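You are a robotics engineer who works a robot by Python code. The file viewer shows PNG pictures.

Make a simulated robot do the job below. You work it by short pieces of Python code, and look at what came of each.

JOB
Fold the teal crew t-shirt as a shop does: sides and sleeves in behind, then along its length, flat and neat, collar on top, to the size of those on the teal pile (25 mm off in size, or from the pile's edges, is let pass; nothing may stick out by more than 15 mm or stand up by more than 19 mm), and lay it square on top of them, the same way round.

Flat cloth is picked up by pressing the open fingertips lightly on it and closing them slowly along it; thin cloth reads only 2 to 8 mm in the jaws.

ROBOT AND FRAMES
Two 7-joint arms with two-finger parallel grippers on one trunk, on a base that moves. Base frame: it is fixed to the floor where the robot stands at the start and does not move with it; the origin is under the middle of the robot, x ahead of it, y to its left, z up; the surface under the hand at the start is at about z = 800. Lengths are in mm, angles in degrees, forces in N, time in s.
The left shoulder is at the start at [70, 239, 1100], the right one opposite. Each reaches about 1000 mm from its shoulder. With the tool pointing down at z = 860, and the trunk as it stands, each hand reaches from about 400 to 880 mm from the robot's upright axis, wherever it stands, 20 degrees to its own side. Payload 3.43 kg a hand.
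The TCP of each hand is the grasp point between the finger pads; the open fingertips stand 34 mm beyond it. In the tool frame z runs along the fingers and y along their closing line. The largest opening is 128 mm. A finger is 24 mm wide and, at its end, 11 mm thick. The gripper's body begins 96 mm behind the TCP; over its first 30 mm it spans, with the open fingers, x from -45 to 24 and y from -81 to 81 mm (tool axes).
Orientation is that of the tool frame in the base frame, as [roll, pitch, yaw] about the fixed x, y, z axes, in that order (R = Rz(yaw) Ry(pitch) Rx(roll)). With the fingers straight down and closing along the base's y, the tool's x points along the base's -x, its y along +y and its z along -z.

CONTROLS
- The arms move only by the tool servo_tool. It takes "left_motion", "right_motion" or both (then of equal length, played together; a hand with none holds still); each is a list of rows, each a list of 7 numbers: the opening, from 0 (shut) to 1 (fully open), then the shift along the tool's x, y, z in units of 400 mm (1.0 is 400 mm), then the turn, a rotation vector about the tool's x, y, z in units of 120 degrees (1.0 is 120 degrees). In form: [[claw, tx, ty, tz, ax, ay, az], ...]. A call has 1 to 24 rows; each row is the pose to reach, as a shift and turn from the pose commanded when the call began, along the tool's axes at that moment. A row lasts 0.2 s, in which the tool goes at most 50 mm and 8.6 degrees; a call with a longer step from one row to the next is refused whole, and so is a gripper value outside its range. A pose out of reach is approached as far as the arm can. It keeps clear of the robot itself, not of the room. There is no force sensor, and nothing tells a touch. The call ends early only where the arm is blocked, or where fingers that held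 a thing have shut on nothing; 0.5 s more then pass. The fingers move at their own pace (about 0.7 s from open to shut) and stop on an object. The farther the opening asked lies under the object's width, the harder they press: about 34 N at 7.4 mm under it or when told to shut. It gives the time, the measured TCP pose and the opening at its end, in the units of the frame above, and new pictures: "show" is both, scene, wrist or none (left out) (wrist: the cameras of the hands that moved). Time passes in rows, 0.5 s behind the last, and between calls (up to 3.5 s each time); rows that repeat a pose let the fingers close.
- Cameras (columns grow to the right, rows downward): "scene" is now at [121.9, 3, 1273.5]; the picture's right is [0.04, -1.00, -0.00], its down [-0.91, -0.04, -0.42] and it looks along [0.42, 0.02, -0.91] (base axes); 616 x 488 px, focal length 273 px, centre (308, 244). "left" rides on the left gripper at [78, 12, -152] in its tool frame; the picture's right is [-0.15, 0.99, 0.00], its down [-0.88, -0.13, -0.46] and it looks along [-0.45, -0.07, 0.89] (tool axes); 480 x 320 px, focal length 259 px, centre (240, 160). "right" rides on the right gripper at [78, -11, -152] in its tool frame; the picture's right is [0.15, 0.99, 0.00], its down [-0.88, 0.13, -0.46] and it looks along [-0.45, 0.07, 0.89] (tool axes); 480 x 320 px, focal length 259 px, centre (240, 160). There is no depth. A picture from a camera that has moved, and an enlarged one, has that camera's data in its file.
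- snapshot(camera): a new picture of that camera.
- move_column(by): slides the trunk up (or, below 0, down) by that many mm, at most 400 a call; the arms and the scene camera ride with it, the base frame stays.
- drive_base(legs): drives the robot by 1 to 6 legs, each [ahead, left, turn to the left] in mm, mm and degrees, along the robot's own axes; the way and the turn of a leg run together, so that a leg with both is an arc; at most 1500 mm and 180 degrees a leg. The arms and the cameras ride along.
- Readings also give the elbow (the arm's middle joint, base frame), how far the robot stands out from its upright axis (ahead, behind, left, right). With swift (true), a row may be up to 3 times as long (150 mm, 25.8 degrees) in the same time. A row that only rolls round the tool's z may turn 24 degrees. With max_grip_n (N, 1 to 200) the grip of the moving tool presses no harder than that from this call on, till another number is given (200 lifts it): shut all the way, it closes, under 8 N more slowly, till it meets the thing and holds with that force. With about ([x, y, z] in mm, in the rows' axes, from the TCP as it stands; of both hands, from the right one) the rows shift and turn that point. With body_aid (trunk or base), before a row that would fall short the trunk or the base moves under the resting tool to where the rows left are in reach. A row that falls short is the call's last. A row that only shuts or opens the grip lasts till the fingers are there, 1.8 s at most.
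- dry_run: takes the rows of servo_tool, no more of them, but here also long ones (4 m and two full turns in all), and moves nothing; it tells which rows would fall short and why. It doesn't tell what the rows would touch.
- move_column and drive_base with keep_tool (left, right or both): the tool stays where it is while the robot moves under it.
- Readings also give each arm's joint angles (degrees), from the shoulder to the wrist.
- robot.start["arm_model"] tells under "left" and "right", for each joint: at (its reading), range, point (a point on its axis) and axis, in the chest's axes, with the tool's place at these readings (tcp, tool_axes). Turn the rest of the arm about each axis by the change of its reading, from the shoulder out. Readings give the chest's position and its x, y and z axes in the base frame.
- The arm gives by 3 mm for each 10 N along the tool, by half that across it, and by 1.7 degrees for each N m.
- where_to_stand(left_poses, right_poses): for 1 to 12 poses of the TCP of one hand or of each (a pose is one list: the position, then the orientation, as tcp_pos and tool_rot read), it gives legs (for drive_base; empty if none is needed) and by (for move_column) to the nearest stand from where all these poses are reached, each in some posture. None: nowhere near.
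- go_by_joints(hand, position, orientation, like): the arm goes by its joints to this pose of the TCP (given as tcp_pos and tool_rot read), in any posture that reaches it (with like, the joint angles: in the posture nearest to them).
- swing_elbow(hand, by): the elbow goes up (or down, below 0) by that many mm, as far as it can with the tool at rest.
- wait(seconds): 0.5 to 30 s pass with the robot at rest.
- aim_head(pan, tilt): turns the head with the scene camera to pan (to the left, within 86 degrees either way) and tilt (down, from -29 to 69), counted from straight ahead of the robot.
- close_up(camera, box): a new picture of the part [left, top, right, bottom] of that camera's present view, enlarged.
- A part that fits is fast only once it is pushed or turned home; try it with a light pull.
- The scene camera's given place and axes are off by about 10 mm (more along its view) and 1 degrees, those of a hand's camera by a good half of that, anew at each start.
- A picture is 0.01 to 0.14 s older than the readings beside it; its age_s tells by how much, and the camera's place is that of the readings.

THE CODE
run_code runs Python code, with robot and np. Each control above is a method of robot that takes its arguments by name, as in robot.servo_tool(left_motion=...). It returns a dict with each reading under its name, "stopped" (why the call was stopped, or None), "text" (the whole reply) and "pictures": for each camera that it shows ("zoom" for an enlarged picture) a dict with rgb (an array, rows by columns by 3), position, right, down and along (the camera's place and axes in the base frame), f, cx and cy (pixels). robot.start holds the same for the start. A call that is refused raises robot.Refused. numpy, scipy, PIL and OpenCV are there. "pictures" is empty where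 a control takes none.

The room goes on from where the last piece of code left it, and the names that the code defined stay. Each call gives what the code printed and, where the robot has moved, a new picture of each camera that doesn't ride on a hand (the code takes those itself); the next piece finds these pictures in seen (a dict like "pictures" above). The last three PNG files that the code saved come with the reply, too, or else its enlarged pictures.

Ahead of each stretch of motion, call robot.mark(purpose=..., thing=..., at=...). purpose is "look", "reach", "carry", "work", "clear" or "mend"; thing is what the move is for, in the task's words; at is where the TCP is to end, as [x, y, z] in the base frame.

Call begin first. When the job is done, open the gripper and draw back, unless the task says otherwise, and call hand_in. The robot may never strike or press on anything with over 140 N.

Request:
begin()

```text
The code runs in /workdir/runs/start0.
time_s: 0.0
left_tcp_pos: [601.4, 257.4, 1044.2]
left_tool_rot: [-180.0, -0.1, -179.9]
left_grip_width: 128.0
left_joint angles: [113.2, 43.3, -96.1, 97.4, 107.9, -97.6, 54.5]
left_elbow: [378.0, 510.0, 1228.0]
right_tcp_pos: [476.9, -213.3, 1133.6]
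right_tool_rot: [179.9, 0.0, -179.9]
right_grip_width: 128.0
right_joint angles: [131.3, 43.7, -99.8, 112.4, -55.6, 96.4, -111.9]
right_elbow: [323.0, -512.0, 1315.0]
trunk travel left (down, up): [-580.0, 360.0]
robot x, y, heading: [3.4, -1.2, 0.1]
stands out: [660.0, 300.0, 590.0, 590.0]
chest position: [4.3, 0.1, 1099.4]
chest axes: [[1.0, 0.0, -0.0039], [0.0, 1.0, -0.0001], [0.0039, 0.0001, 1.0]]
head pan, tilt: [2.5, 65.0]
at 0 s; pictures: scene
```

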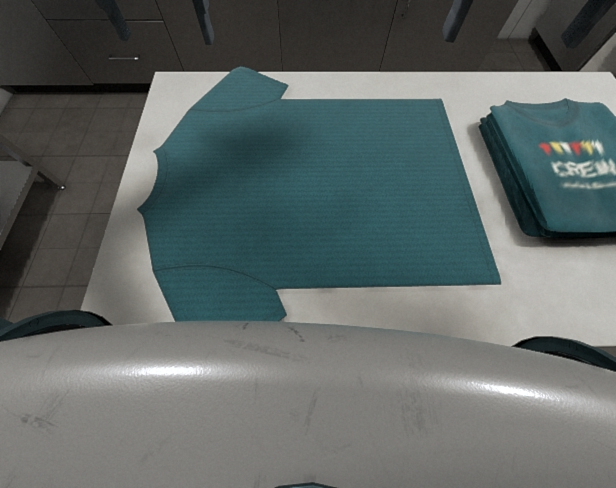

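```python
import json
def pr(d):
    for k,v in d.items():
        if k=='pictures':
            for c,p in v.items():
                print(c,{kk:(vv if kk!='rgb' else vv.shape) for kk,vv in p.items()})
        else: print(k,':',v)
pr(robot.start)
from PIL import Image
for cam in ['scene','left','right']:
    r=robot.snapshot(camera=cam)
    p=r['pictures'][cam]
    Image.fromarray(p['rgb']).resize((p['rgb'].shape[1]*2,p['rgb'].shape[0]*2),Image.LANCZOS).save(f'{cam}0.png')
    print({kk:(vv if kk!='rgb' else vv.shape) for kk,vv in p.items()})
```

```text
stopped : None
text : time_s: 0.0
left_tcp_pos: [601.4, 257.4, 1044.2]
left_tool_rot: [-180.0, -0.1, -179.9]
left_grip_width: 128.0
left_joint angles: [113.2, 43.3, -96.1, 97.4, 107.9, -97.6, 54.5]
left_elbow: [378.0, 510.0, 1228.0]
right_tcp_pos: [476.9, -213.3, 1133.6]
right_tool_rot: [179.9, 0.0, -179.9]
right_grip_width: 128.0
right_joint angles: [131.3, 43.7, -99.8, 112.4, -55.6, 96.4, -111.9]
right_elbow: [323.0, -512.0, 1315.0]
trunk travel left (down, up): [-580.0, 360.0]
robot x, y, heading: [3.4, -1.2, 0.1]
stands out: [660.0, 300.0, 590.0, 590.0]
chest position: [4.3, 0.1, 1099.4]
chest axes: [[1.0, 0.0, -0.0039], [0.0, 1.0, -0.0001], [0.0039, 0.0001, 1.0]]
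head pan, tilt: [2.5, 65.0]
time_s : 0.0
left_tcp_pos : [601.4, 257.4, 1044.2]
left_tool_rot : [-180.0, -0.1, -179.9]
left_grip_width : 128.0
left_joint angles : [113.2, 43.3, -96.1, 97.4, 107.9, -97.6, 54.5]
left_elbow : [378.0, 510.0, 1228.0]
right_tcp_pos : [476.9, -213.3, 1133.6]
right_tool_rot : [179.9, 0.0, -179.9]
right_grip_width : 128.0
right_joint angles : [131.3, 43.7, -99.8, 112.4, -55.6, 96.4, -111.9]
right_elbow : [323.0, -512.0, 1315.0]
trunk travel left (down, up) : [-580.0, 360.0]
robot x, y, heading : [3.4, -1.2, 0.1]
stands out : [660.0, 300.0, 590.0, 590.0]
chest position : [4.3, 0.1, 1099.4]
chest axes : [[1.0, 0.0, -0.0039], [0.0, 1.0, -0.0001], [0.0039, 0.0001, 1.0]]
head pan, tilt : [2.5, 65.0]
scene {'position': array([ 121.9,    3. , 1273.5]), 'right': array([ 4.39e-02, -9.99e-01, -1.00e-04]), 'down': array([-0.9074, -0.0398, -0.4184]), 'along': array([ 0.418 ,  0.0185, -0.9083]), 'f': 273.0, 'cx': 308.0, 'cy': 244.0, 'age_s': 0.026, 'rgb': (488, 616, 3)}
right {'position': array([ 398.7, -225.6, 1286. ]), 'right': array([-0.1463,  0.9892,  0.0034]), 'down': array([0.8806, 0.1286, 0.456 ]), 'along': array([ 0.4506,  0.0698, -0.89  ]), 'f': 258.8, 'cx': 240.0, 'cy': 160.0, 'age_s': 0.045, 'rgb': (320, 480, 3)}
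left {'position': array([ 524.7,  268.3, 1195.8]), 'right': array([0.1467, 0.9892, 0.0012]), 'down': array([ 0.8814, -0.1313,  0.4538]), 'along': array([ 0.449 , -0.0655, -0.8912]), 'f': 258.8, 'cx': 240.0, 'cy': 160.0, 'age_s': 0.032, 'rgb': (320, 480, 3)}
arm_model : {'left': {'at': [113.22, 43.3, -96.09, 97.45, 107.92, -97.55, 54.49], 'range': [[-66.0, 170.0], [-23.0, 147.0], [-147.0, 147.0], [2.0, 144.0], [-164.0, 164.0], [-115.0, 115.0], [-172.0, 172.0]], 'point': [[65.7, 163.2, 0.6], [65.7, 239.4, 0.6], [151.5, 327.5, 37.9], [373.6, 509.5, 130.4], [460.0, 441.8, 155.0], [591.8, 257.2, 185.9], [592.1, 257.2, 130.9]], 'axis': [[0.0, -1.0, -0.0001], [-0.3979, -0.0001, 0.9174], [-0.6677, -0.6857, -0.2896], [0.3289, 0.0773, -0.9412], [-0.5757, 0.8065, -0.1349], [-0.8135, -0.5815, -0.0051], [-0.0061, -0.0001, 1.0]], 'slides': [False, False, False, False, False, False, False], 'tcp': [593.2, 257.2, -50.1], 'tool_axes': [[-1.0, -0.0009, -0.0061], [-0.0009, 1.0, 0.0001], [0.0061, 0.0001, -1.0]]}, 'right': {'at': [131.3, 43.71, -99.81, 112.43, -55.61, 96.43, -111.92], 'range': [[-66.0, 170.0], [-23.0, 147.0], [-147.0, 147.0], [2.0, 144.0], [-164.0, 164.0], [-115.0, 115.0], [-172.0, 172.0]], 'point': [[65.7, -163.4, 0.6], [65.7, -239.5, 0.6], [135.3, -328.3, 62.2], [317.9, -512.3, 216.4], [381.7, -425.0, 247.5], [466.2, -214.0, 274.2], [466.7, -213.9, 219.2]], 'axis': [[0.0, -1.0, -0.0001], [0.663, 0.0001, -0.7486], [0.5411, -0.6911, 0.4792], [-0.5651, 0.1231, 0.8158], [0.3692, 0.922, 0.1166], [-0.928, 0.3725, -0.0067], [0.008, 0.0019, -1.0]], 'slides': [False, False, False, False, False, False, False], 'tcp': [468.1, -213.5, 38.2], 'tool_axes': [[-1.0, -0.0009, -0.008], [-0.0009, 1.0, 0.0019], [0.008, 0.0019, -1.0]]}}
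{'position': array([ 121.9,    3. , 1273.5]), 'right': array([ 4.39e-02, -9.99e-01, -1.00e-04]), 'down': array([-0.9074, -0.0398, -0.4184]), 'along': array([ 0.418 ,  0.0185, -0.9083]), 'f': 273.0, 'cx': 308.0, 'cy': 244.0, 'age_s': 0.026, 'rgb': (488, 616, 3)}
{'position': array([ 524.7,  268.3, 1195.8]), 'right': array([0.1467, 0.9892, 0.0012]), 'down': array([ 0.8814, -0.1313,  0.4538]), 'along': array([ 0.449 , -0.0655, -0.8912]), 'f': 258.8, 'cx': 240.0, 'cy': 160.0, 'age_s': 0.032, 'rgb': (320, 480, 3)}
{'position': array([ 398.7, -225.6, 1286. ]), 'right': array([-0.1463,  0.9892,  0.0034]), 'down': array([0.8806, 0.1286, 0.456 ]), 'along': array([ 0.4506,  0.0698, -0.89  ]), 'f': 258.8, 'cx': 240.0, 'cy': 160.0, 'age_s': 0.045, 'rgb': (320, 480, 3)}
at 0 s; pictures: scene0.png, left0.png, right0.png
```

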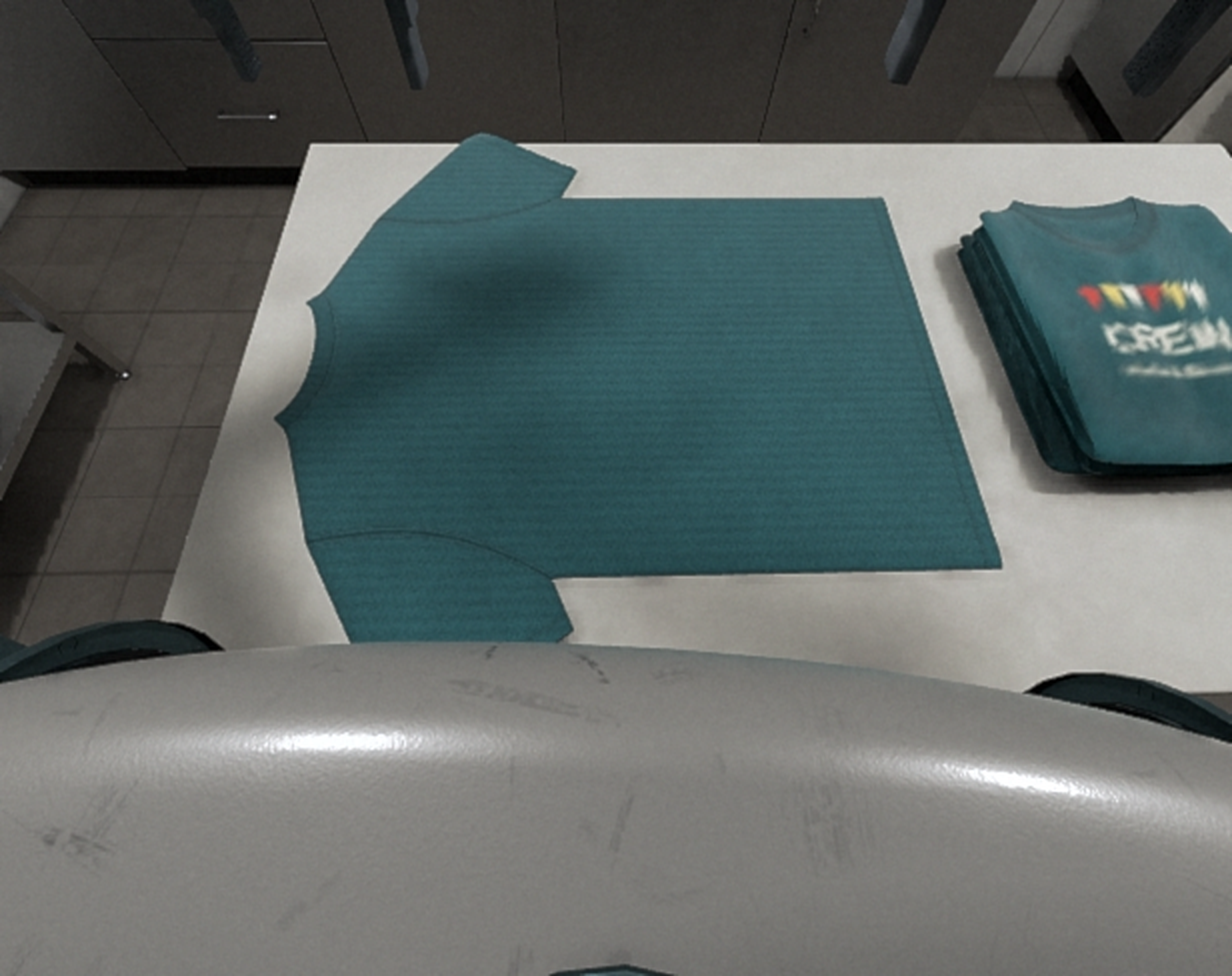

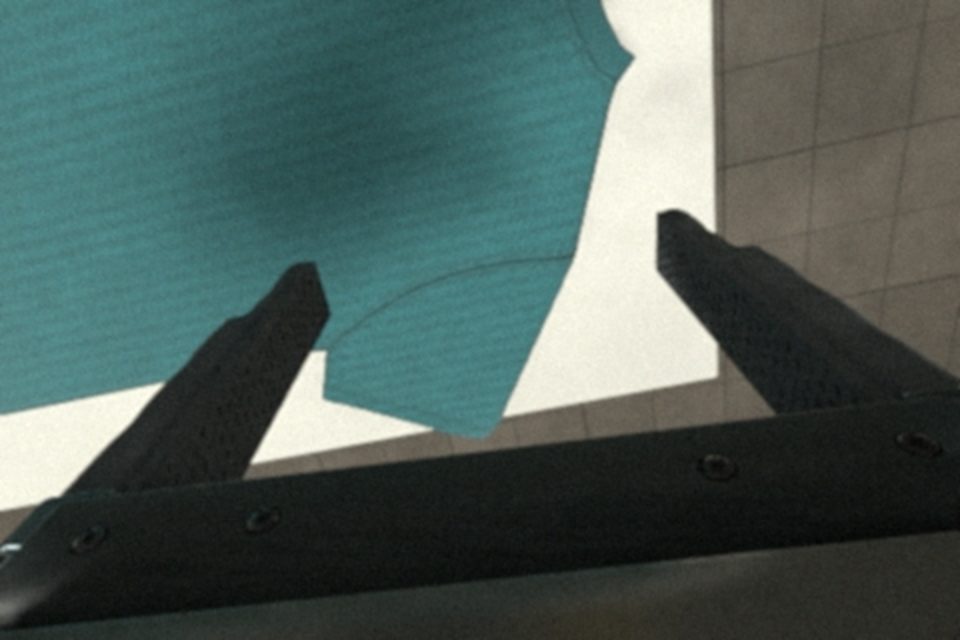

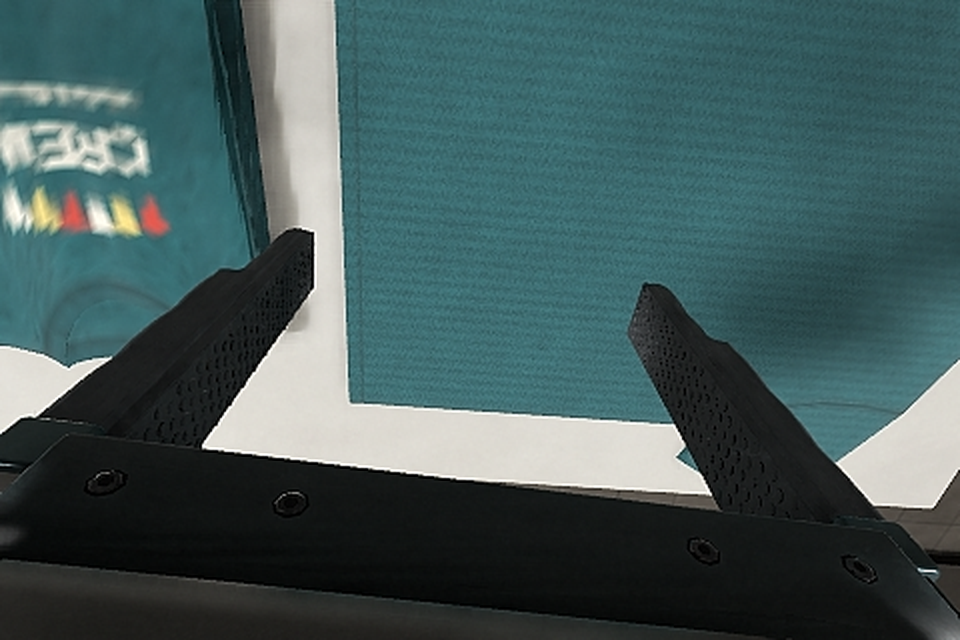

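```python
import cv2
def ray(p,u,v):
    d=np.array(p['along'])+np.array(p['right'])*(u-p['cx'])/p['f']+np.array(p['down'])*(v-p['cy'])/p['f']
    return np.array(p['position'],float),d/np.linalg.norm(d)
def hit(p,u,v,z=800):
    o,d=ray(p,u,v); return o+d*(z-o[2])/d[2]
def proj(p,P):
    P=np.asarray(P,float)-p['position']
    a=P@p['along']
    return np.stack([p['cx']+p['f']*(P@p['right'])/a, p['cy']+p['f']*(P@p['down'])/a],-1)
def tri(obs):
    A=np.zeros((3,3));b=np.zeros(3)
    for p,u,v in obs:
        o,d=ray(p,u,v);M=np.eye(3)-np.outer(d,d);A+=M;b+=M@o
    X=np.linalg.solve(A,b)
    return X,[np.round(proj(p,X)-[u,v],1) for p,u,v in obs]
def ortho(p,z=800,xr=(100,1000),yr=(-900,600),s=1.0,name=None,grid=50):
    xs=np.arange(xr[1],xr[0],-1/s); ys=np.arange(yr[1],yr[0],-1/s)
    X,Y=np.meshgrid(xs,ys,indexing='ij')
    P=np.stack([X,Y,np.full_like(X,z)],-1)
    uv=proj(p,P).astype(np.float32)
    im=cv2.remap(p['rgb'],uv[...,0]-0.5,uv[...,1]-0.5,cv2.INTER_CUBIC)
    im=np.ascontiguousarray(im)
    if grid:
        ov=im.copy()
        for x in range(int(np.ceil(xr[0]/grid))*grid,xr[1]+1,grid):
            r=int(round((xr[1]-x)*s)); cv2.line(ov,(0,r),(im.shape[1],r),(255,255,0),1)
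        for y in range(int(np.ceil(yr[0]/grid))*grid,yr[1]+1,grid):
            c=int(round((yr[1]-y)*s)); cv2.line(ov,(c,0),(c,im.shape[0]),(255,255,0),1)
        im=cv2.addWeighted(ov,0.25,im,0.75,0)
        for x in range(int(np.ceil(xr[0]/grid))*grid,xr[1]+1,grid):
            r=int(round((xr[1]-x)*s)); cv2.putText(im,str(x),(2,r-2),0,0.4,(255,60,60),1)
        for y in range(int(np.ceil(yr[0]/grid))*grid,yr[1]+1,grid):
            c=int(round((yr[1]-y)*s)); cv2.putText(im,str(y),(c+2,12),0,0.4,(255,60,60),1)
    if name: Image.fromarray(im).save(name)
    return im
S0=robot.snapshot(camera='scene')['pictures']['scene']
L0=robot.snapshot(camera='left')['pictures']['left']
R0=robot.snapshot(camera='right')['pictures']['right']
pts={'hem far':(883,198),'hem near':(1001,568),'pit far':(562,198),'pit near':(553,578),'slv far low':(577,169),'slv far top':(482,133),'sh far':(381,218),'neck far':(307,302),'neck near':(275,418),'sh near':(306,541),'slv near low':(573,630),'tab FL':(310,144),'tab FR':(1222,144),'tab NL':(162,618),'tab near':(1210,692)}
for k,(u,v) in pts.items(): print(k,hit(S0,u/2,v/2).round())
print(tri([(S0,883/2,198/2),(R0,350/2,403/2)]))
print(tri([(S0,577/2,169/2),(R0,677/2,457/2),(L0,323/2,398/2)]))
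print(tri([(S0,307/2,302/2),(L0,635/2,57/2)]))
print(tri([(S0,310/2,144/2),(L0,718/2,377/2),(R0,935/2,508/2)]))
print(tri([(L0,718/2,377/2),(R0,935/2,508/2)]))
robot.mark(purpose='look',thing='teal pile',at=[477,-213,1134])
r=robot.aim_head(pan=-45,tilt=55)
S1=r['pictures']['scene']
print(r['text'])
ortho(S0,name='o0.png')
```

```text
hem far [ 758. -307.  800.]
hem near [ 276. -335.  800.]
pit far [740.  99. 800.]
pit near [250.  65. 800.]
slv far low [796.  84. 800.]
slv far top [864. 218. 800.]
sh far [694. 319. 800.]
neck far [556. 372. 800.]
neck near [403. 362. 800.]
sh near [274. 293. 800.]
slv near low [205.  43. 800.]
tab FL [831. 446. 800.]
tab FR [ 884. -779.  800.]
tab NL [200. 398. 800.]
tab near [ 178. -479.  800.]
(array([ 793.01830161, -324.36913078,  773.45003988]), [array([0.1, 0.1]), array([0.1, 0.1])])
(array([791.02700358,  80.67653159, 799.9615123 ]), [array([1. , 1.3]), array([ 1.6, -1.5]), array([0. , 3.6])])
(array([542.10473071, 365.80441322, 813.91693944]), [array([-2. ,  0.4]), array([-2.9,  2.2])])
(array([827.71666534, 445.55956605, 796.52606136]), [array([0.6, 2. ]), array([-0.8,  5.2]), array([ 2.1, -1.7])])
(array([832.04062892, 451.08287866, 787.59776349]), [array([0.1, 4.1]), array([ 0.4, -3. ])])
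time_s: 1.6
left_tcp_pos: [601.6, 257.4, 1044.3]
left_tool_rot: [-180.0, -0.2, -179.9]
left_grip_width: 128.0
left_joint angles: [113.2, 43.3, -96.1, 97.4, 108.0, -97.6, 54.4]
left_elbow: [379.0, 509.0, 1228.0]
right_tcp_pos: [477.2, -213.3, 1133.8]
right_tool_rot: [179.9, 0.0, -179.9]
right_grip_width: 128.0
right_joint angles: [131.3, 43.7, -99.8, 112.3, -55.6, 96.5, -112.0]
right_elbow: [323.0, -512.0, 1315.0]
trunk travel left (down, up): [-580.0, 360.0]
robot x, y, heading: [3.4, -1.2, 0.1]
stands out: [660.0, 300.0, 590.0, 590.0]
chest position: [4.3, 0.1, 1099.4]
chest axes: [[1.0, 0.0, -0.0039], [0.0, 1.0, -0.0001], [0.0039, 0.0001, 1.0]]
head pan, tilt: [-45.0, 55.0]
at 2 s; pictures: scene, o0.png
```

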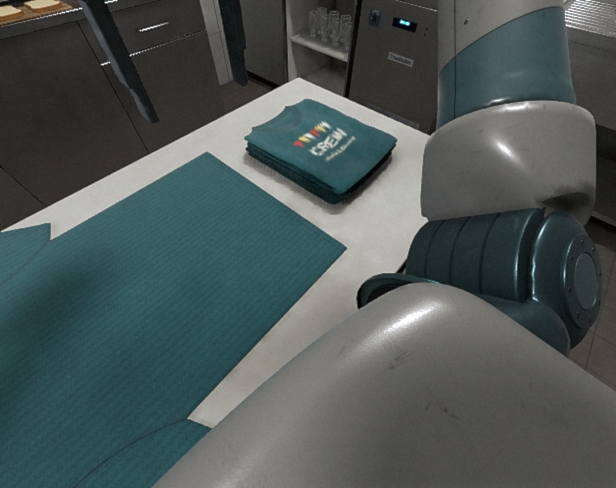

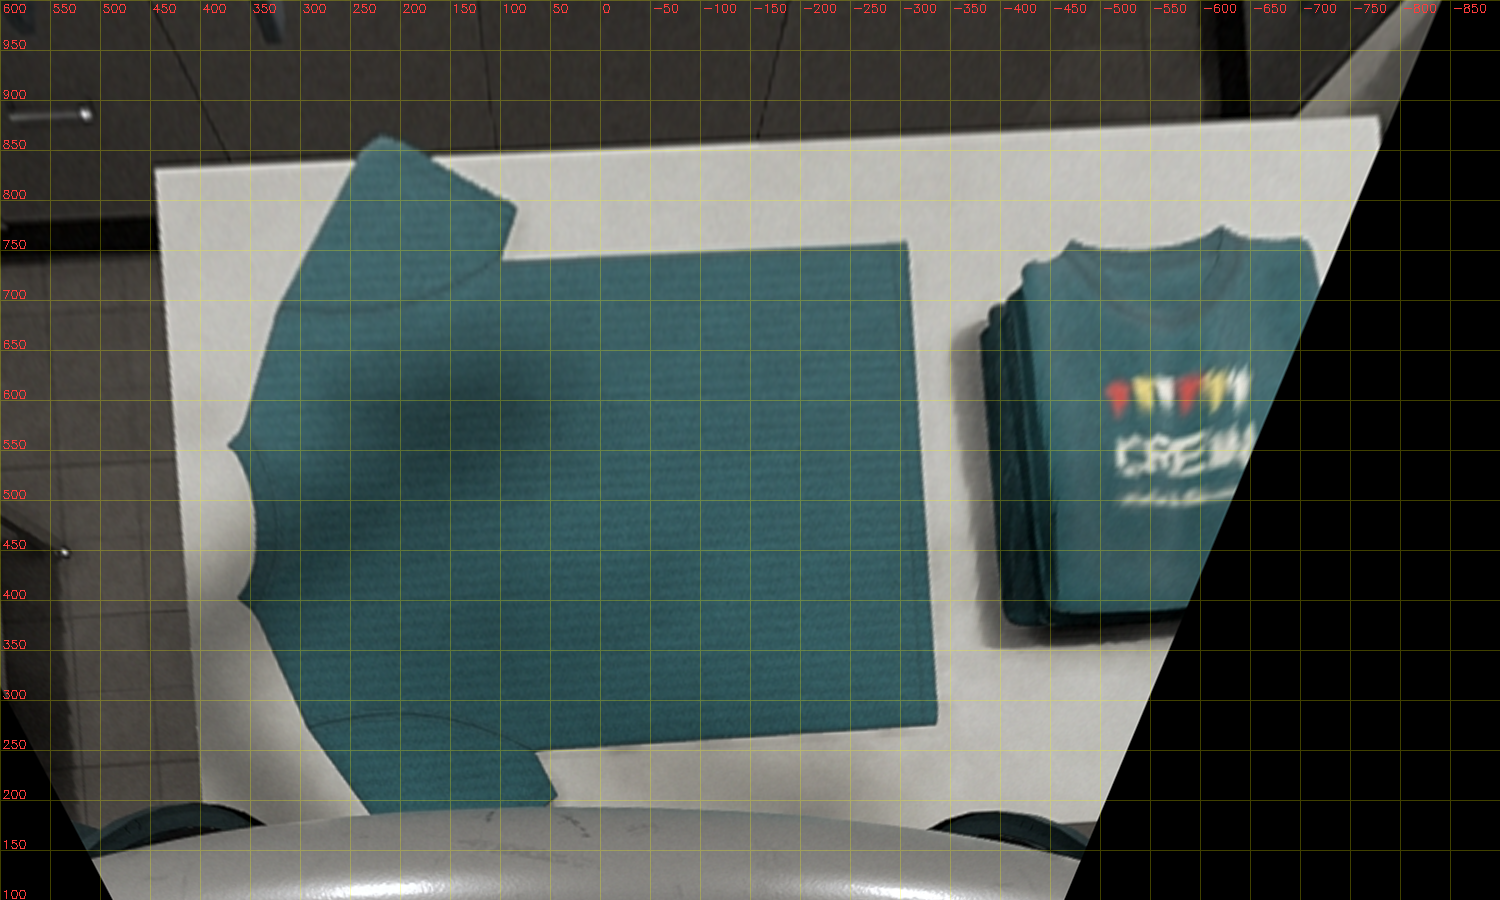

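```python
r=robot.close_up(camera='scene',box=[230,80,420,220])
Z1=r['pictures']['zoom']
print({kk:(vv if kk!='rgb' else vv.shape) for kk,vv in Z1.items()})
Image.fromarray(Z1['rgb']).save('z1.png')
Image.fromarray(S1['rgb']).resize((1232,976),Image.LANCZOS).save('s1.png')
ortho(S1,name='o1.png')
print({kk:(vv if kk!='rgb' else vv.shape) for kk,vv in S1.items()})
```

```text
{'position': array([ 112.2,  -57. , 1286.6]), 'right': array([-0.7067, -0.7075,  0.0028]), 'down': array([-0.5815,  0.5787, -0.5718]), 'along': array([ 0.4029, -0.4058, -0.8204]), 'f': 885.0, 'cx': 252.9, 'cy': 548.8, 'age_s': 0.017, 'rgb': (488, 616, 3)}
{'position': array([ 112.2,  -57. , 1286.6]), 'right': array([-0.7067, -0.7075,  0.0028]), 'down': array([-0.5815,  0.5787, -0.5718]), 'along': array([ 0.4029, -0.4058, -0.8204]), 'f': 273.0, 'cx': 308.0, 'cy': 244.0, 'age_s': 0.017, 'rgb': (488, 616, 3)}
at 2 s; pictures: z1.png, s1.png, o1.png
```

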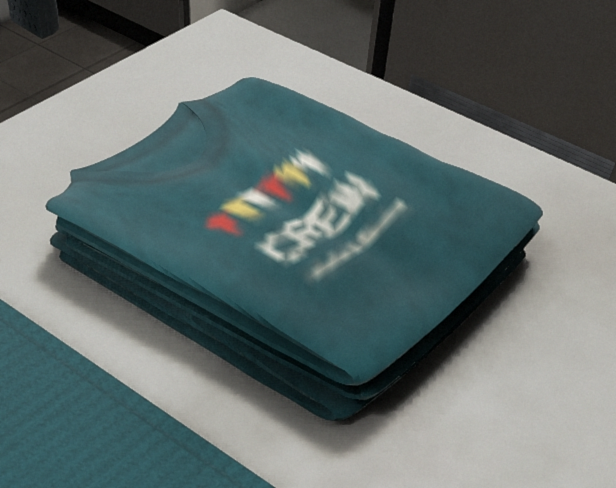

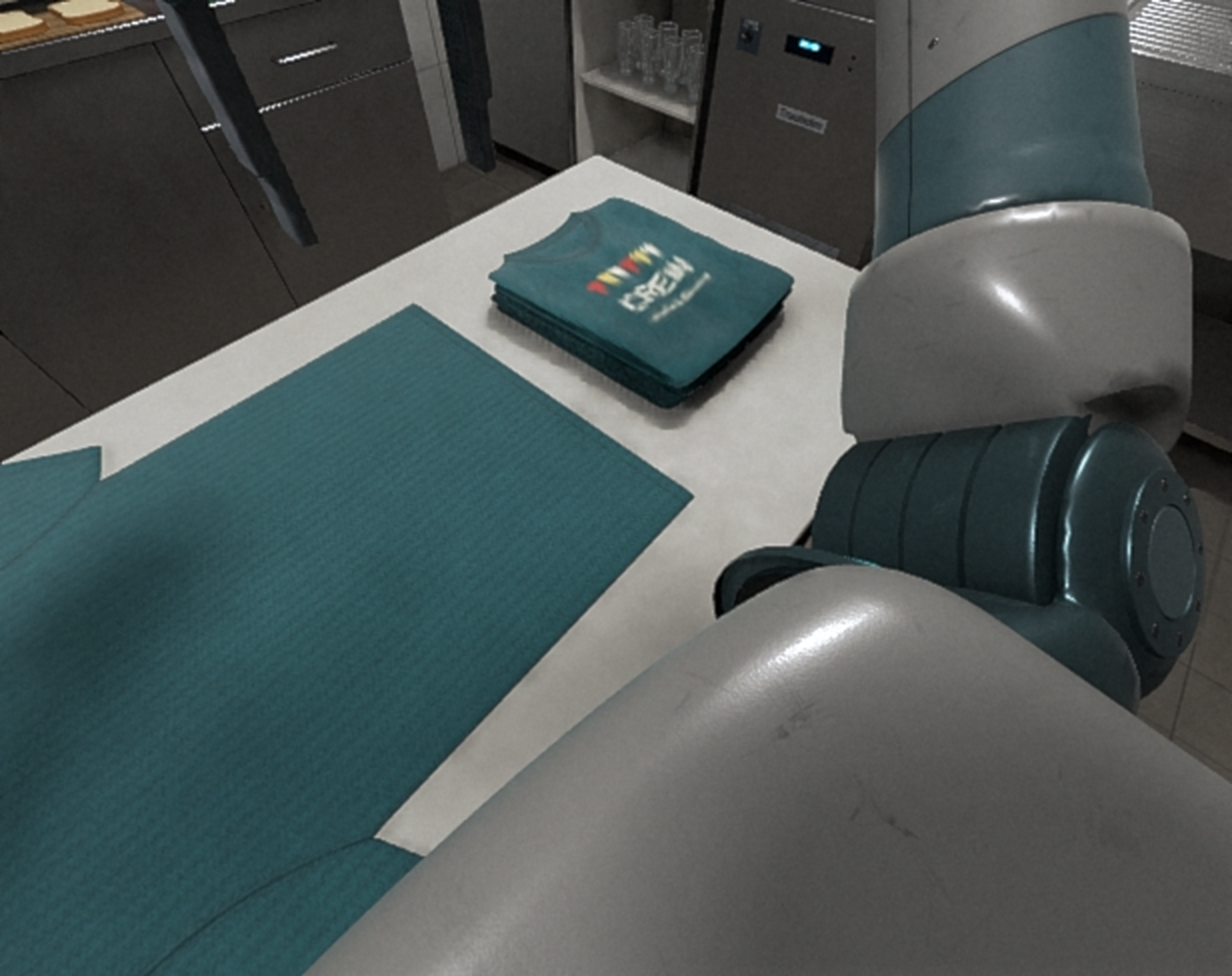

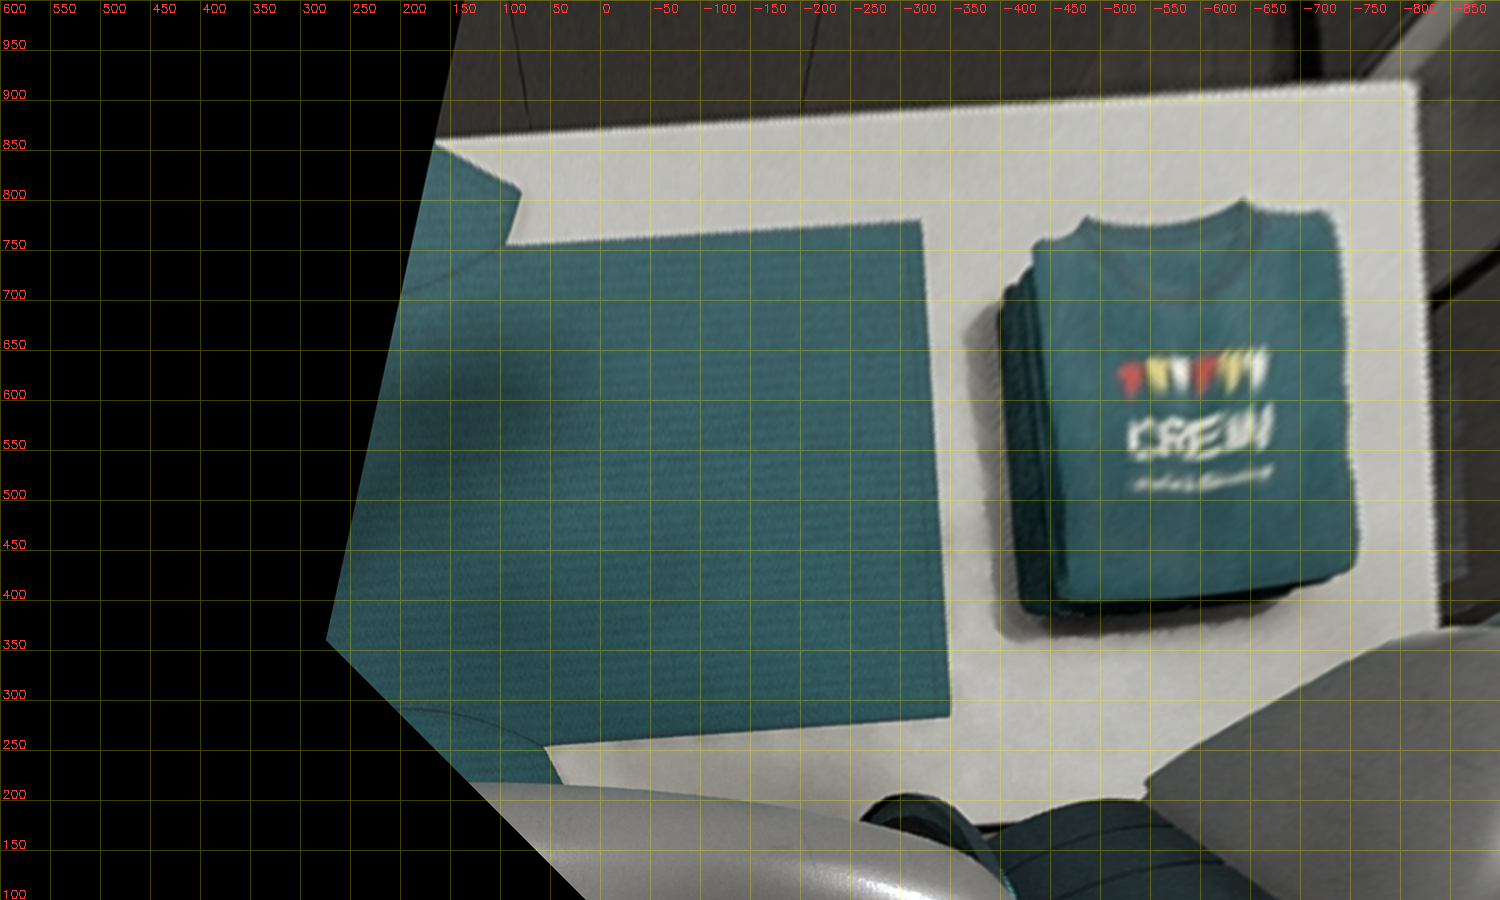

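```python
ZF=robot.close_up(camera='scene',box=[70,0,270,158])['pictures']['zoom']
Image.fromarray(ZF['rgb']).resize((1232,976),Image.LANCZOS).save('zf.png')
Image.fromarray(Z1['rgb']).resize((1232,976),Image.LANCZOS).save('z1.png')
robot.mark(purpose='look',thing='teal crew t-shirt',at=[477,-213,1134])
r=robot.aim_head(pan=0,tilt=52)
S2=r['pictures']['scene']; st=r
Image.fromarray(S2['rgb']).resize((1232,976),Image.LANCZOS).save('s2.png')
print({kk:(vv if kk!='rgb' else vv.shape) for kk,vv in S2.items()})
print(r['text'])
```

```text
{'position': array([ 139.5,    0. , 1290.8]), 'right': array([-9.e-04, -1.e+00,  1.e-04]), 'down': array([-7.901e-01,  7.000e-04, -6.129e-01]), 'along': array([ 6.129e-01, -6.000e-04, -7.901e-01]), 'f': 273.0, 'cx': 308.0, 'cy': 244.0, 'age_s': 0.045, 'rgb': (488, 616, 3)}
time_s: 3.1
left_tcp_pos: [601.5, 257.4, 1044.3]
left_tool_rot: [-180.0, -0.2, -179.9]
left_grip_width: 128.0
left_joint angles: [113.2, 43.3, -96.1, 97.4, 108.0, -97.6, 54.4]
left_elbow: [379.0, 509.0, 1228.0]
right_tcp_pos: [477.2, -213.3, 1133.8]
right_tool_rot: [179.9, 0.0, -180.0]
right_grip_width: 128.0
right_joint angles: [131.3, 43.7, -99.8, 112.3, -55.6, 96.5, -112.0]
right_elbow: [323.0, -512.0, 1315.0]
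trunk travel left (down, up): [-580.0, 360.0]
robot x, y, heading: [3.4, -1.2, 0.1]
stands out: [660.0, 300.0, 590.0, 590.0]
chest position: [4.3, 0.1, 1099.4]
chest axes: [[1.0, 0.0, -0.0039], [0.0, 1.0, -0.0001], [0.0039, 0.0001, 1.0]]
head pan, tilt: [-0.1, 52.0]
at 3 s; pictures: scene, zf.png, z1.png, s2.png
```

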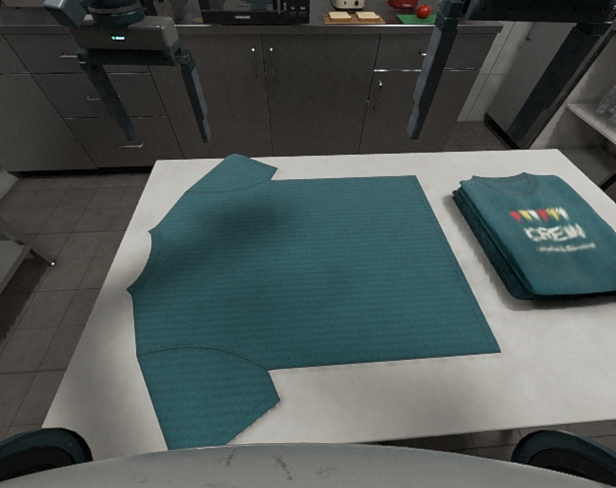

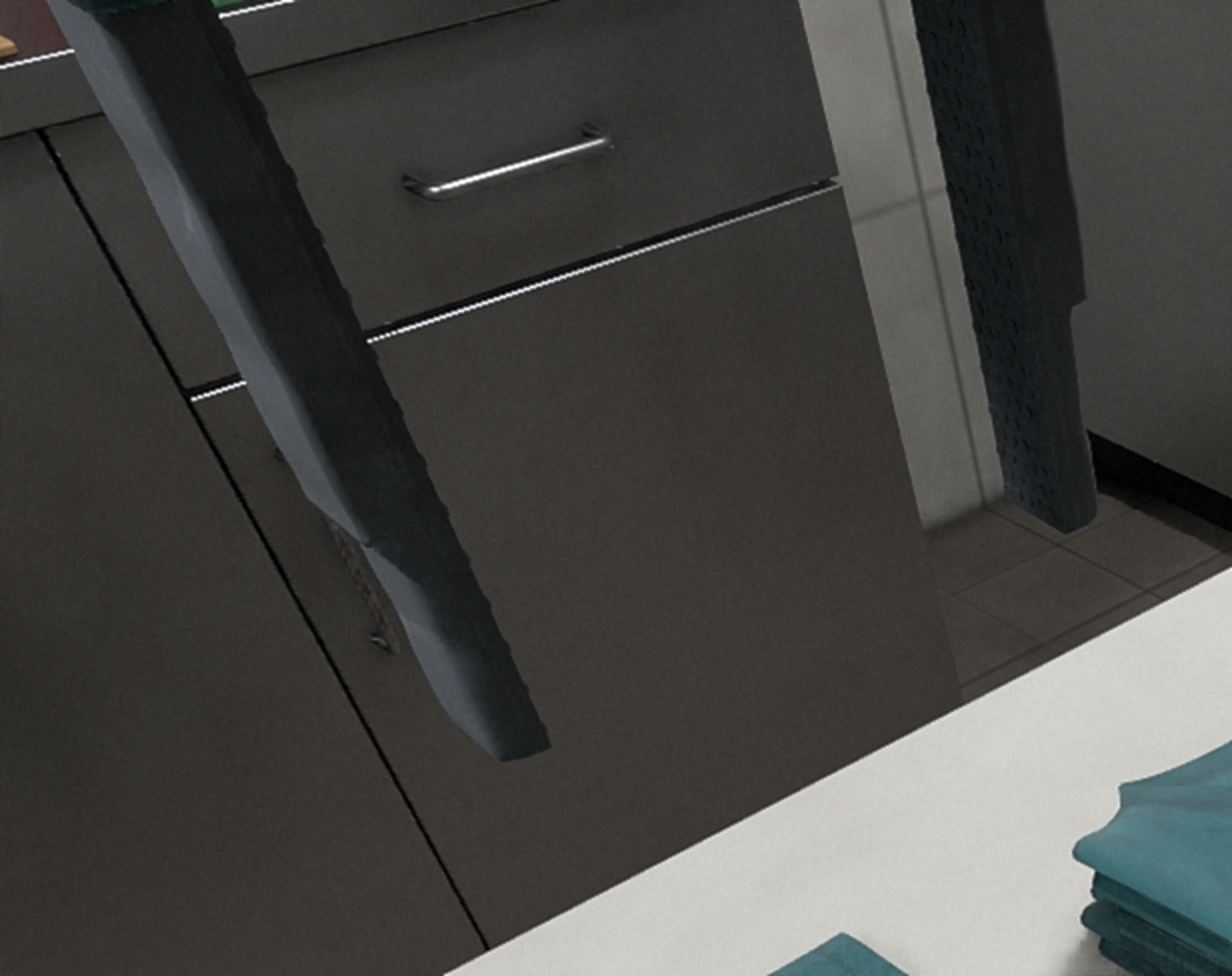

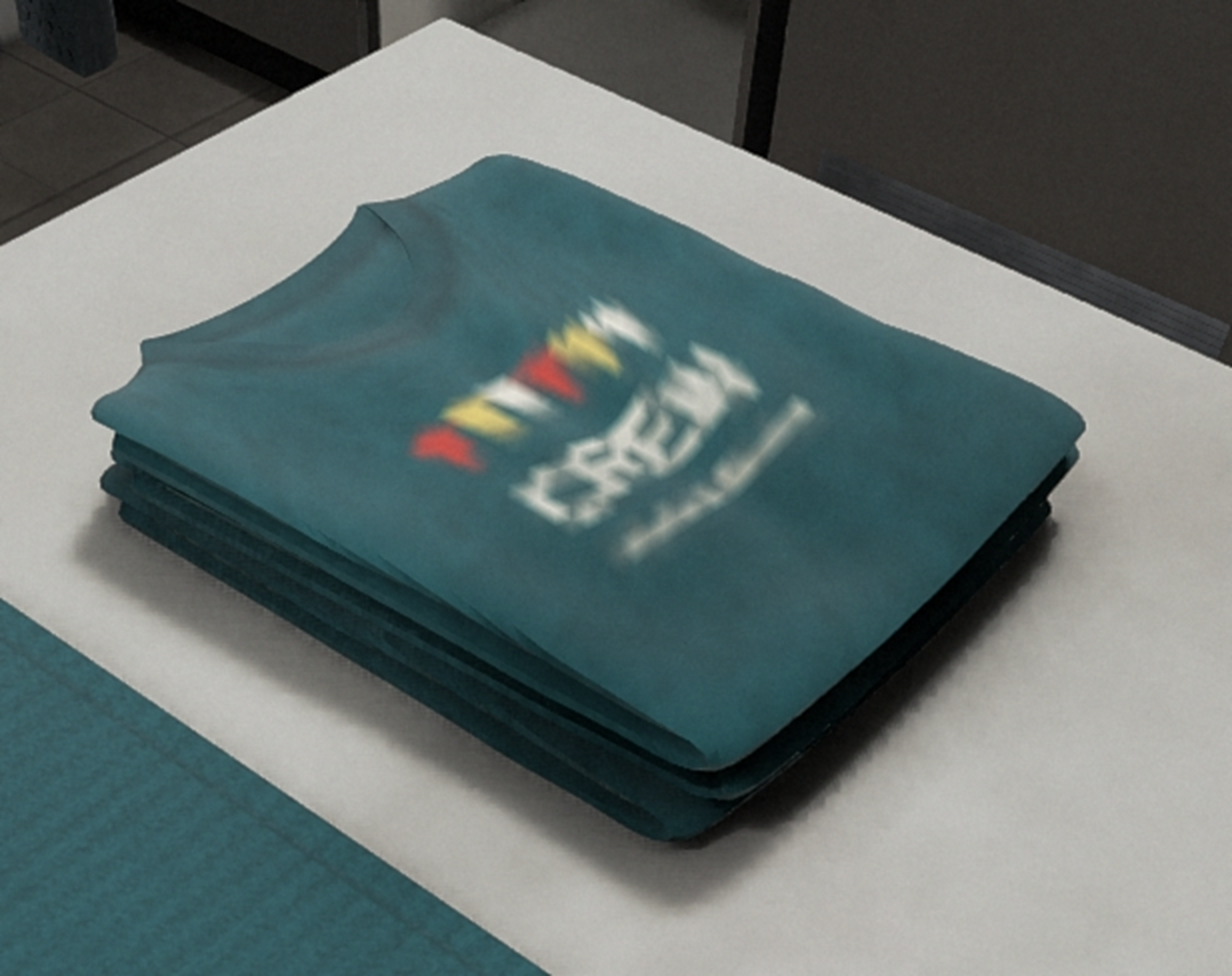

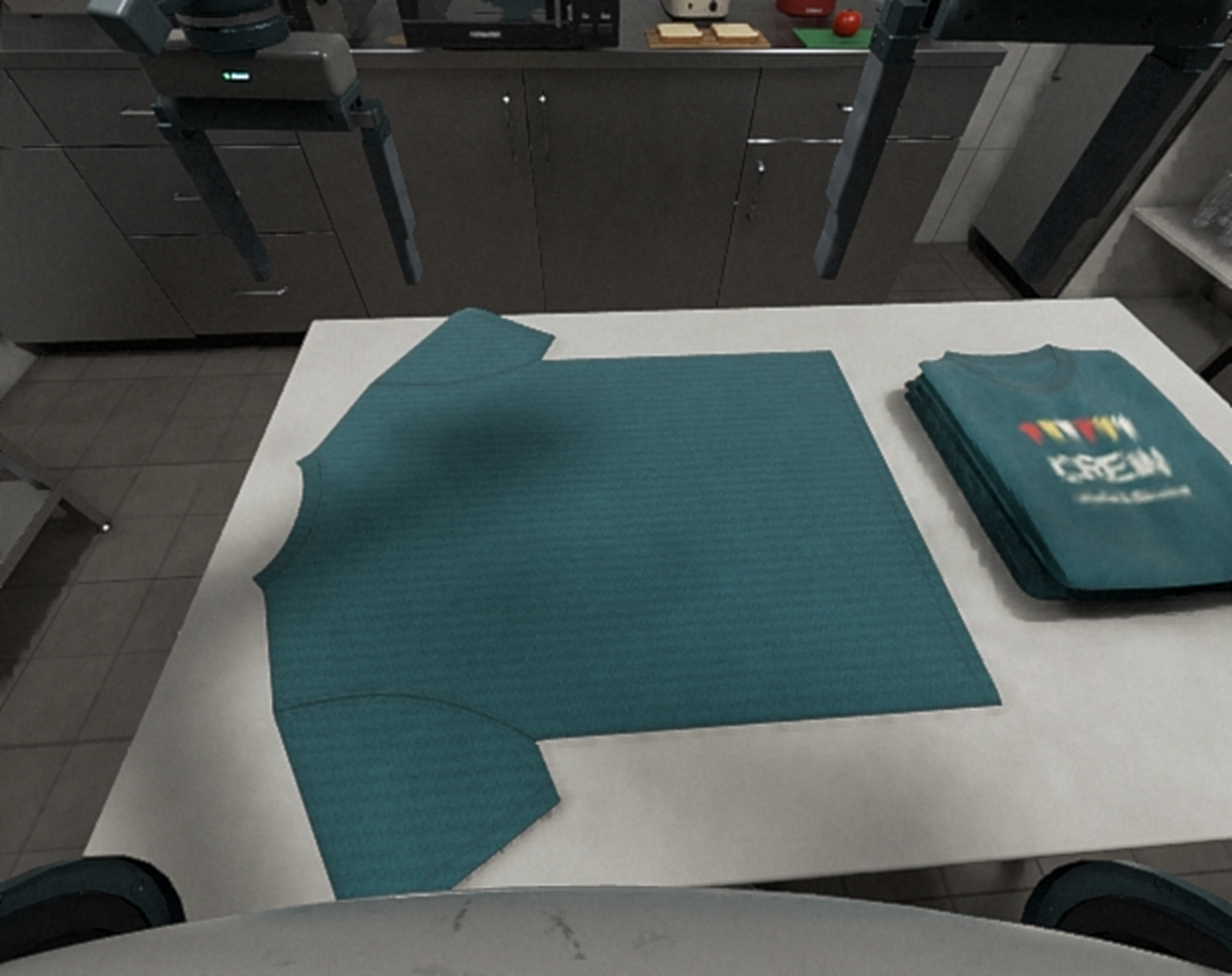

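```python
from scipy.ndimage import map_coordinates, gaussian_filter
from scipy.optimize import least_squares
from scipy.spatial.transform import Rotation as Rot
def fitline(p,a,b,w=3.0,trim=0.12):
    g=gaussian_filter(p['rgb'][...,0].astype(float),0.6)
    a=np.array(a,float);b=np.array(b,float);L=np.linalg.norm(b-a);t=(b-a)/L;n=np.array([-t[1],t[0]])
    out=[]
    for s in np.linspace(trim*L,(1-trim)*L,max(6,int(L/2))):
        o=np.arange(-w,w+.01,0.25);q=a+s*t+o[:,None]*n
        v=map_coordinates(g,[q[:,1]-.5,q[:,0]-.5],order=1,mode='nearest')
        d=np.abs(np.gradient(v)); d=np.clip(d-0.4*d.max(),0,None)
        out.append(a+s*t+n*(d@o)/d.sum())
    out=np.array(out);c=out.mean(0);_,_,V=np.linalg.svd(out-c)
    res=(out-c)@V[1]; k=np.abs(res)<max(0.3,2*res.std()); c=out[k].mean(0);_,_,V=np.linalg.svd(out[k]-c)
    return c,V[0],res.std()
def corner(p,a,c,b,sc=2):
    a,c,b=[np.array(x,float)/sc for x in (a,c,b)]
    l1=fitline(p,a,c);l2=fitline(p,c,b)
    s=np.linalg.solve(np.stack([l1[1],-l2[1]],1),l2[0]-l1[0])
    X=l1[0]+s[0]*l1[1]
    return X
obs=[] # (name, cam, pic, uv)
def add(n,cam,p,*abc):
    if len(abc)==3: uv=corner(p,*abc); print(n,cam,np.round(uv*2-abc[1],1))
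    else: uv=np.array(abc[0])/2
    obs.append((n,cam,p,uv))
add('hemF','s',S0,(700,198),(883,198),(942,383)); add('hemN','s',S0,(942,383),(1001,568),(777,573))
add('pitF','s',S0,(700,198),(562,198),(577,169)); add('pitN','s',S0,(777,573),(553,578),(573,630))
add('slvF','s',S0,(562,198),(577,169),(520,146)); add('tFL','s',S0,(450,144),(310,144),(236,381))
add('tFR','s',S0,(1222,144)); add('neckF','s',S0,(307,302)); add('neckN','s',S0,(275,418));add('slvN','s',S0,(573,630))
add('hemF','s',S1,(258,392),(414,304),(553,400)); add('hemN','s',S1,(553,400),(693,496),(534,667))
add('pitF','s',S1,(258,392),(102,480),(101,446)); add('pitN','s',S1,(534,667),(375,838),(424,855))
add('slvF','s',S1,(102,480),(101,446),(20,460)); add('tFR','s',S1,(344,283),(598,155),(730,212))
add('hemF','s',S2,(688,355),(832,351),(917,528)); add('hemN','s',S2,(917,528),(1002,704),(770,722))
add('pitF','s',S2,(688,355),(542,359),(555,337)); add('pitN','s',S2,(770,722),(538,740),(560,800))
add('slvF','s',S2,(542,359),(555,337),(500,316)); add('slvN','s',S2,(538,740),(560,800),(470,875))
add('tFL','s',S2,(440,318),(313,321),(200,585)); add('tFR','s',S2,(900,304),(1114,298),(1200,378))
add('neckF','s',S2,(297,462)); add('neckN','s',S2,(253,579))
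add('hemF','r',R0,(342,200),(350,403),(600,419)); add('tFL','r',R0,(880,506),(935,508),(958,472)); add('slvF','r',R0,(677,457))
add('slvF','l',L0,(325,355),(323,398),(420,422)); add('pitF','l',L0,(326,350)); add('neckF','l',L0,(635,57)); add('tFL','l',L0,(716,100),(718,377),(520,413))
def corr(p,c):
    R=np.stack([p['right'],p['down'],p['along']],1)
    U,_,V=np.linalg.svd(R);R=U@V
    q=dict(p);q['position']=p['position']+R@c[:3]
    R2=R@Rot.from_rotvec(np.radians(c[3:6])).as_matrix()
    q['right'],q['down'],q['along']=R2.T
    return q
def BA(obs,known=[],zprior=(800,10)):
    names=sorted({o[0] for o in obs})
    x0=[0]*18+[800]
    for n in names:
        o=[o for o in obs if o[0]==n][0]; x0+=list(hit(o[2],*o[3])[:2])
    ci={'s':0,'l':6,'r':12}
    def f(x):
        r=[]
        for n,c,p,uv in obs:
            i=19+2*names.index(n); z=x[18]+(0 if n[0]=='t' else 2)
            r+=list((proj(corr(p,x[ci[c]:ci[c]+6]),[x[i],x[i+1],z])-uv)/0.5)
        for P,c,p,uv,sg in known:
            r+=list((proj(corr(p,x[ci[c]:ci[c]+6]),P)-uv)/sg)
        r+=list(x[0:6]/[7,7,10,.7,.7,.7])+list(x[6:12]/[4,4,5,.4,.4,.4])+list(x[12:18]/[4,4,5,.4,.4,.4])+[(x[18]-zprior[0])/zprior[1]]
        return np.array(r)
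    s=least_squares(f,np.array(x0,float),loss='soft_l1')
    cov=np.linalg.inv(s.jac.T@s.jac);sd=np.sqrt(np.diag(cov))
    C={c:s.x[ci[c]:ci[c]+6] for c in ci}
    for c in ci: print(c,C[c].round(2),sd[ci[c]:ci[c]+6].round(2))
    print('z',s.x[18],sd[18],'rms px',np.sqrt(np.mean(s.fun[:2*len(obs)]**2))*.5)
    print('known res',s.fun[2*len(obs):2*len(obs)+2*len(known)].round(1))
    Pn={n:s.x[19+2*i:21+2*i] for i,n in enumerate(names)}
    for i,n in enumerate(names): print(n,Pn[n].round(1),sd[19+2*i:21+2*i].round(1))
    return C,s.x[18],Pn
C,ZT,Pn=BA(obs)
ZL=robot.close_up(camera='scene',box=[100,85,230,165])['pictures']['zoom']
ZR=robot.close_up(camera='scene',box=[395,80,545,170])['pictures']['zoom']
Image.fromarray(ZL['rgb']).resize((ZL['rgb'].shape[1]*2,ZL['rgb'].shape[0]*2),Image.LANCZOS).save('zl.png')
Image.fromarray(ZR['rgb']).resize((ZR['rgb'].shape[1]*2,ZR['rgb'].shape[0]*2),Image.LANCZOS).save('zr.png')
print(ZL['rgb'].shape,ZR['rgb'].shape)
```

```text
hemF s [0.6 0.3]
hemN s [4.1 1.1]
pitF s [-1.2  0.4]
pitN s [-1.1  0.4]
slvF s [0.7 1.9]
tFL s [ 0.5 -0.6]
hemF s [ 0.4 -1.1]
hemN s [3. 0.]
pitF s [-1.1  1.3]
pitN s [-2.  -1.6]
slvF s [ 0.5 -1.1]
tFR s [-1.9 -0.7]
hemF s [-0.4 -0.2]
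hemN s [2.4 1.3]
pitF s [-0.7  1.4]
pitN s [-2.   0.2]
slvF s [0.5 0.4]
slvN s [1.3 2.1]
tFL s [ 0.1 -0.6]
tFR s [0.8 0.1]
hemF r [-0.8 -0.4]
tFL r [-2.2  0.9]
slvF l [-0.1  0.7]
tFL l [-0.6  0.8]
s [ -2.01  -0.83 -11.95  -0.4    0.71  -0.81] [1.32 2.13 1.95 0.16 0.12 0.13]
l [-2.05  2.45  3.12 -0.41  0.16  0.04] [3.52 4.03 3.53 0.48 0.34 0.22]
r [-0.36 -1.68 -2.67  0.12  0.34 -0.6 ] [3.21 3.41 3.36 0.33 0.29 0.23]
z 799.2413235882991 4.847944359553691 rms px 0.20753366085332084
known res []
hemF [ 768.7 -316.5] [6.1 3.6]
hemN [ 275.8 -354.3] [2.2 3.2]
neckF [546.8 370.4] [4.2 3.5]
neckN [393.6 359.2] [3.2 3.4]
pitF [738.2  98.9] [5.8 2.3]
pitN [243.8  61. ] [1.8 1.2]
slvF [789.4  81.9] [6.2 2.4]
slvN [198.6  37.3] [1.5 1.4]
tFL [821.9 443.8] [6.9 4.7]
tFR [ 917.9 -814.7] [8.  8.1]
(488, 616, 3) (488, 616, 3)
at 3 s; pictures: zl.png, zr.png
```

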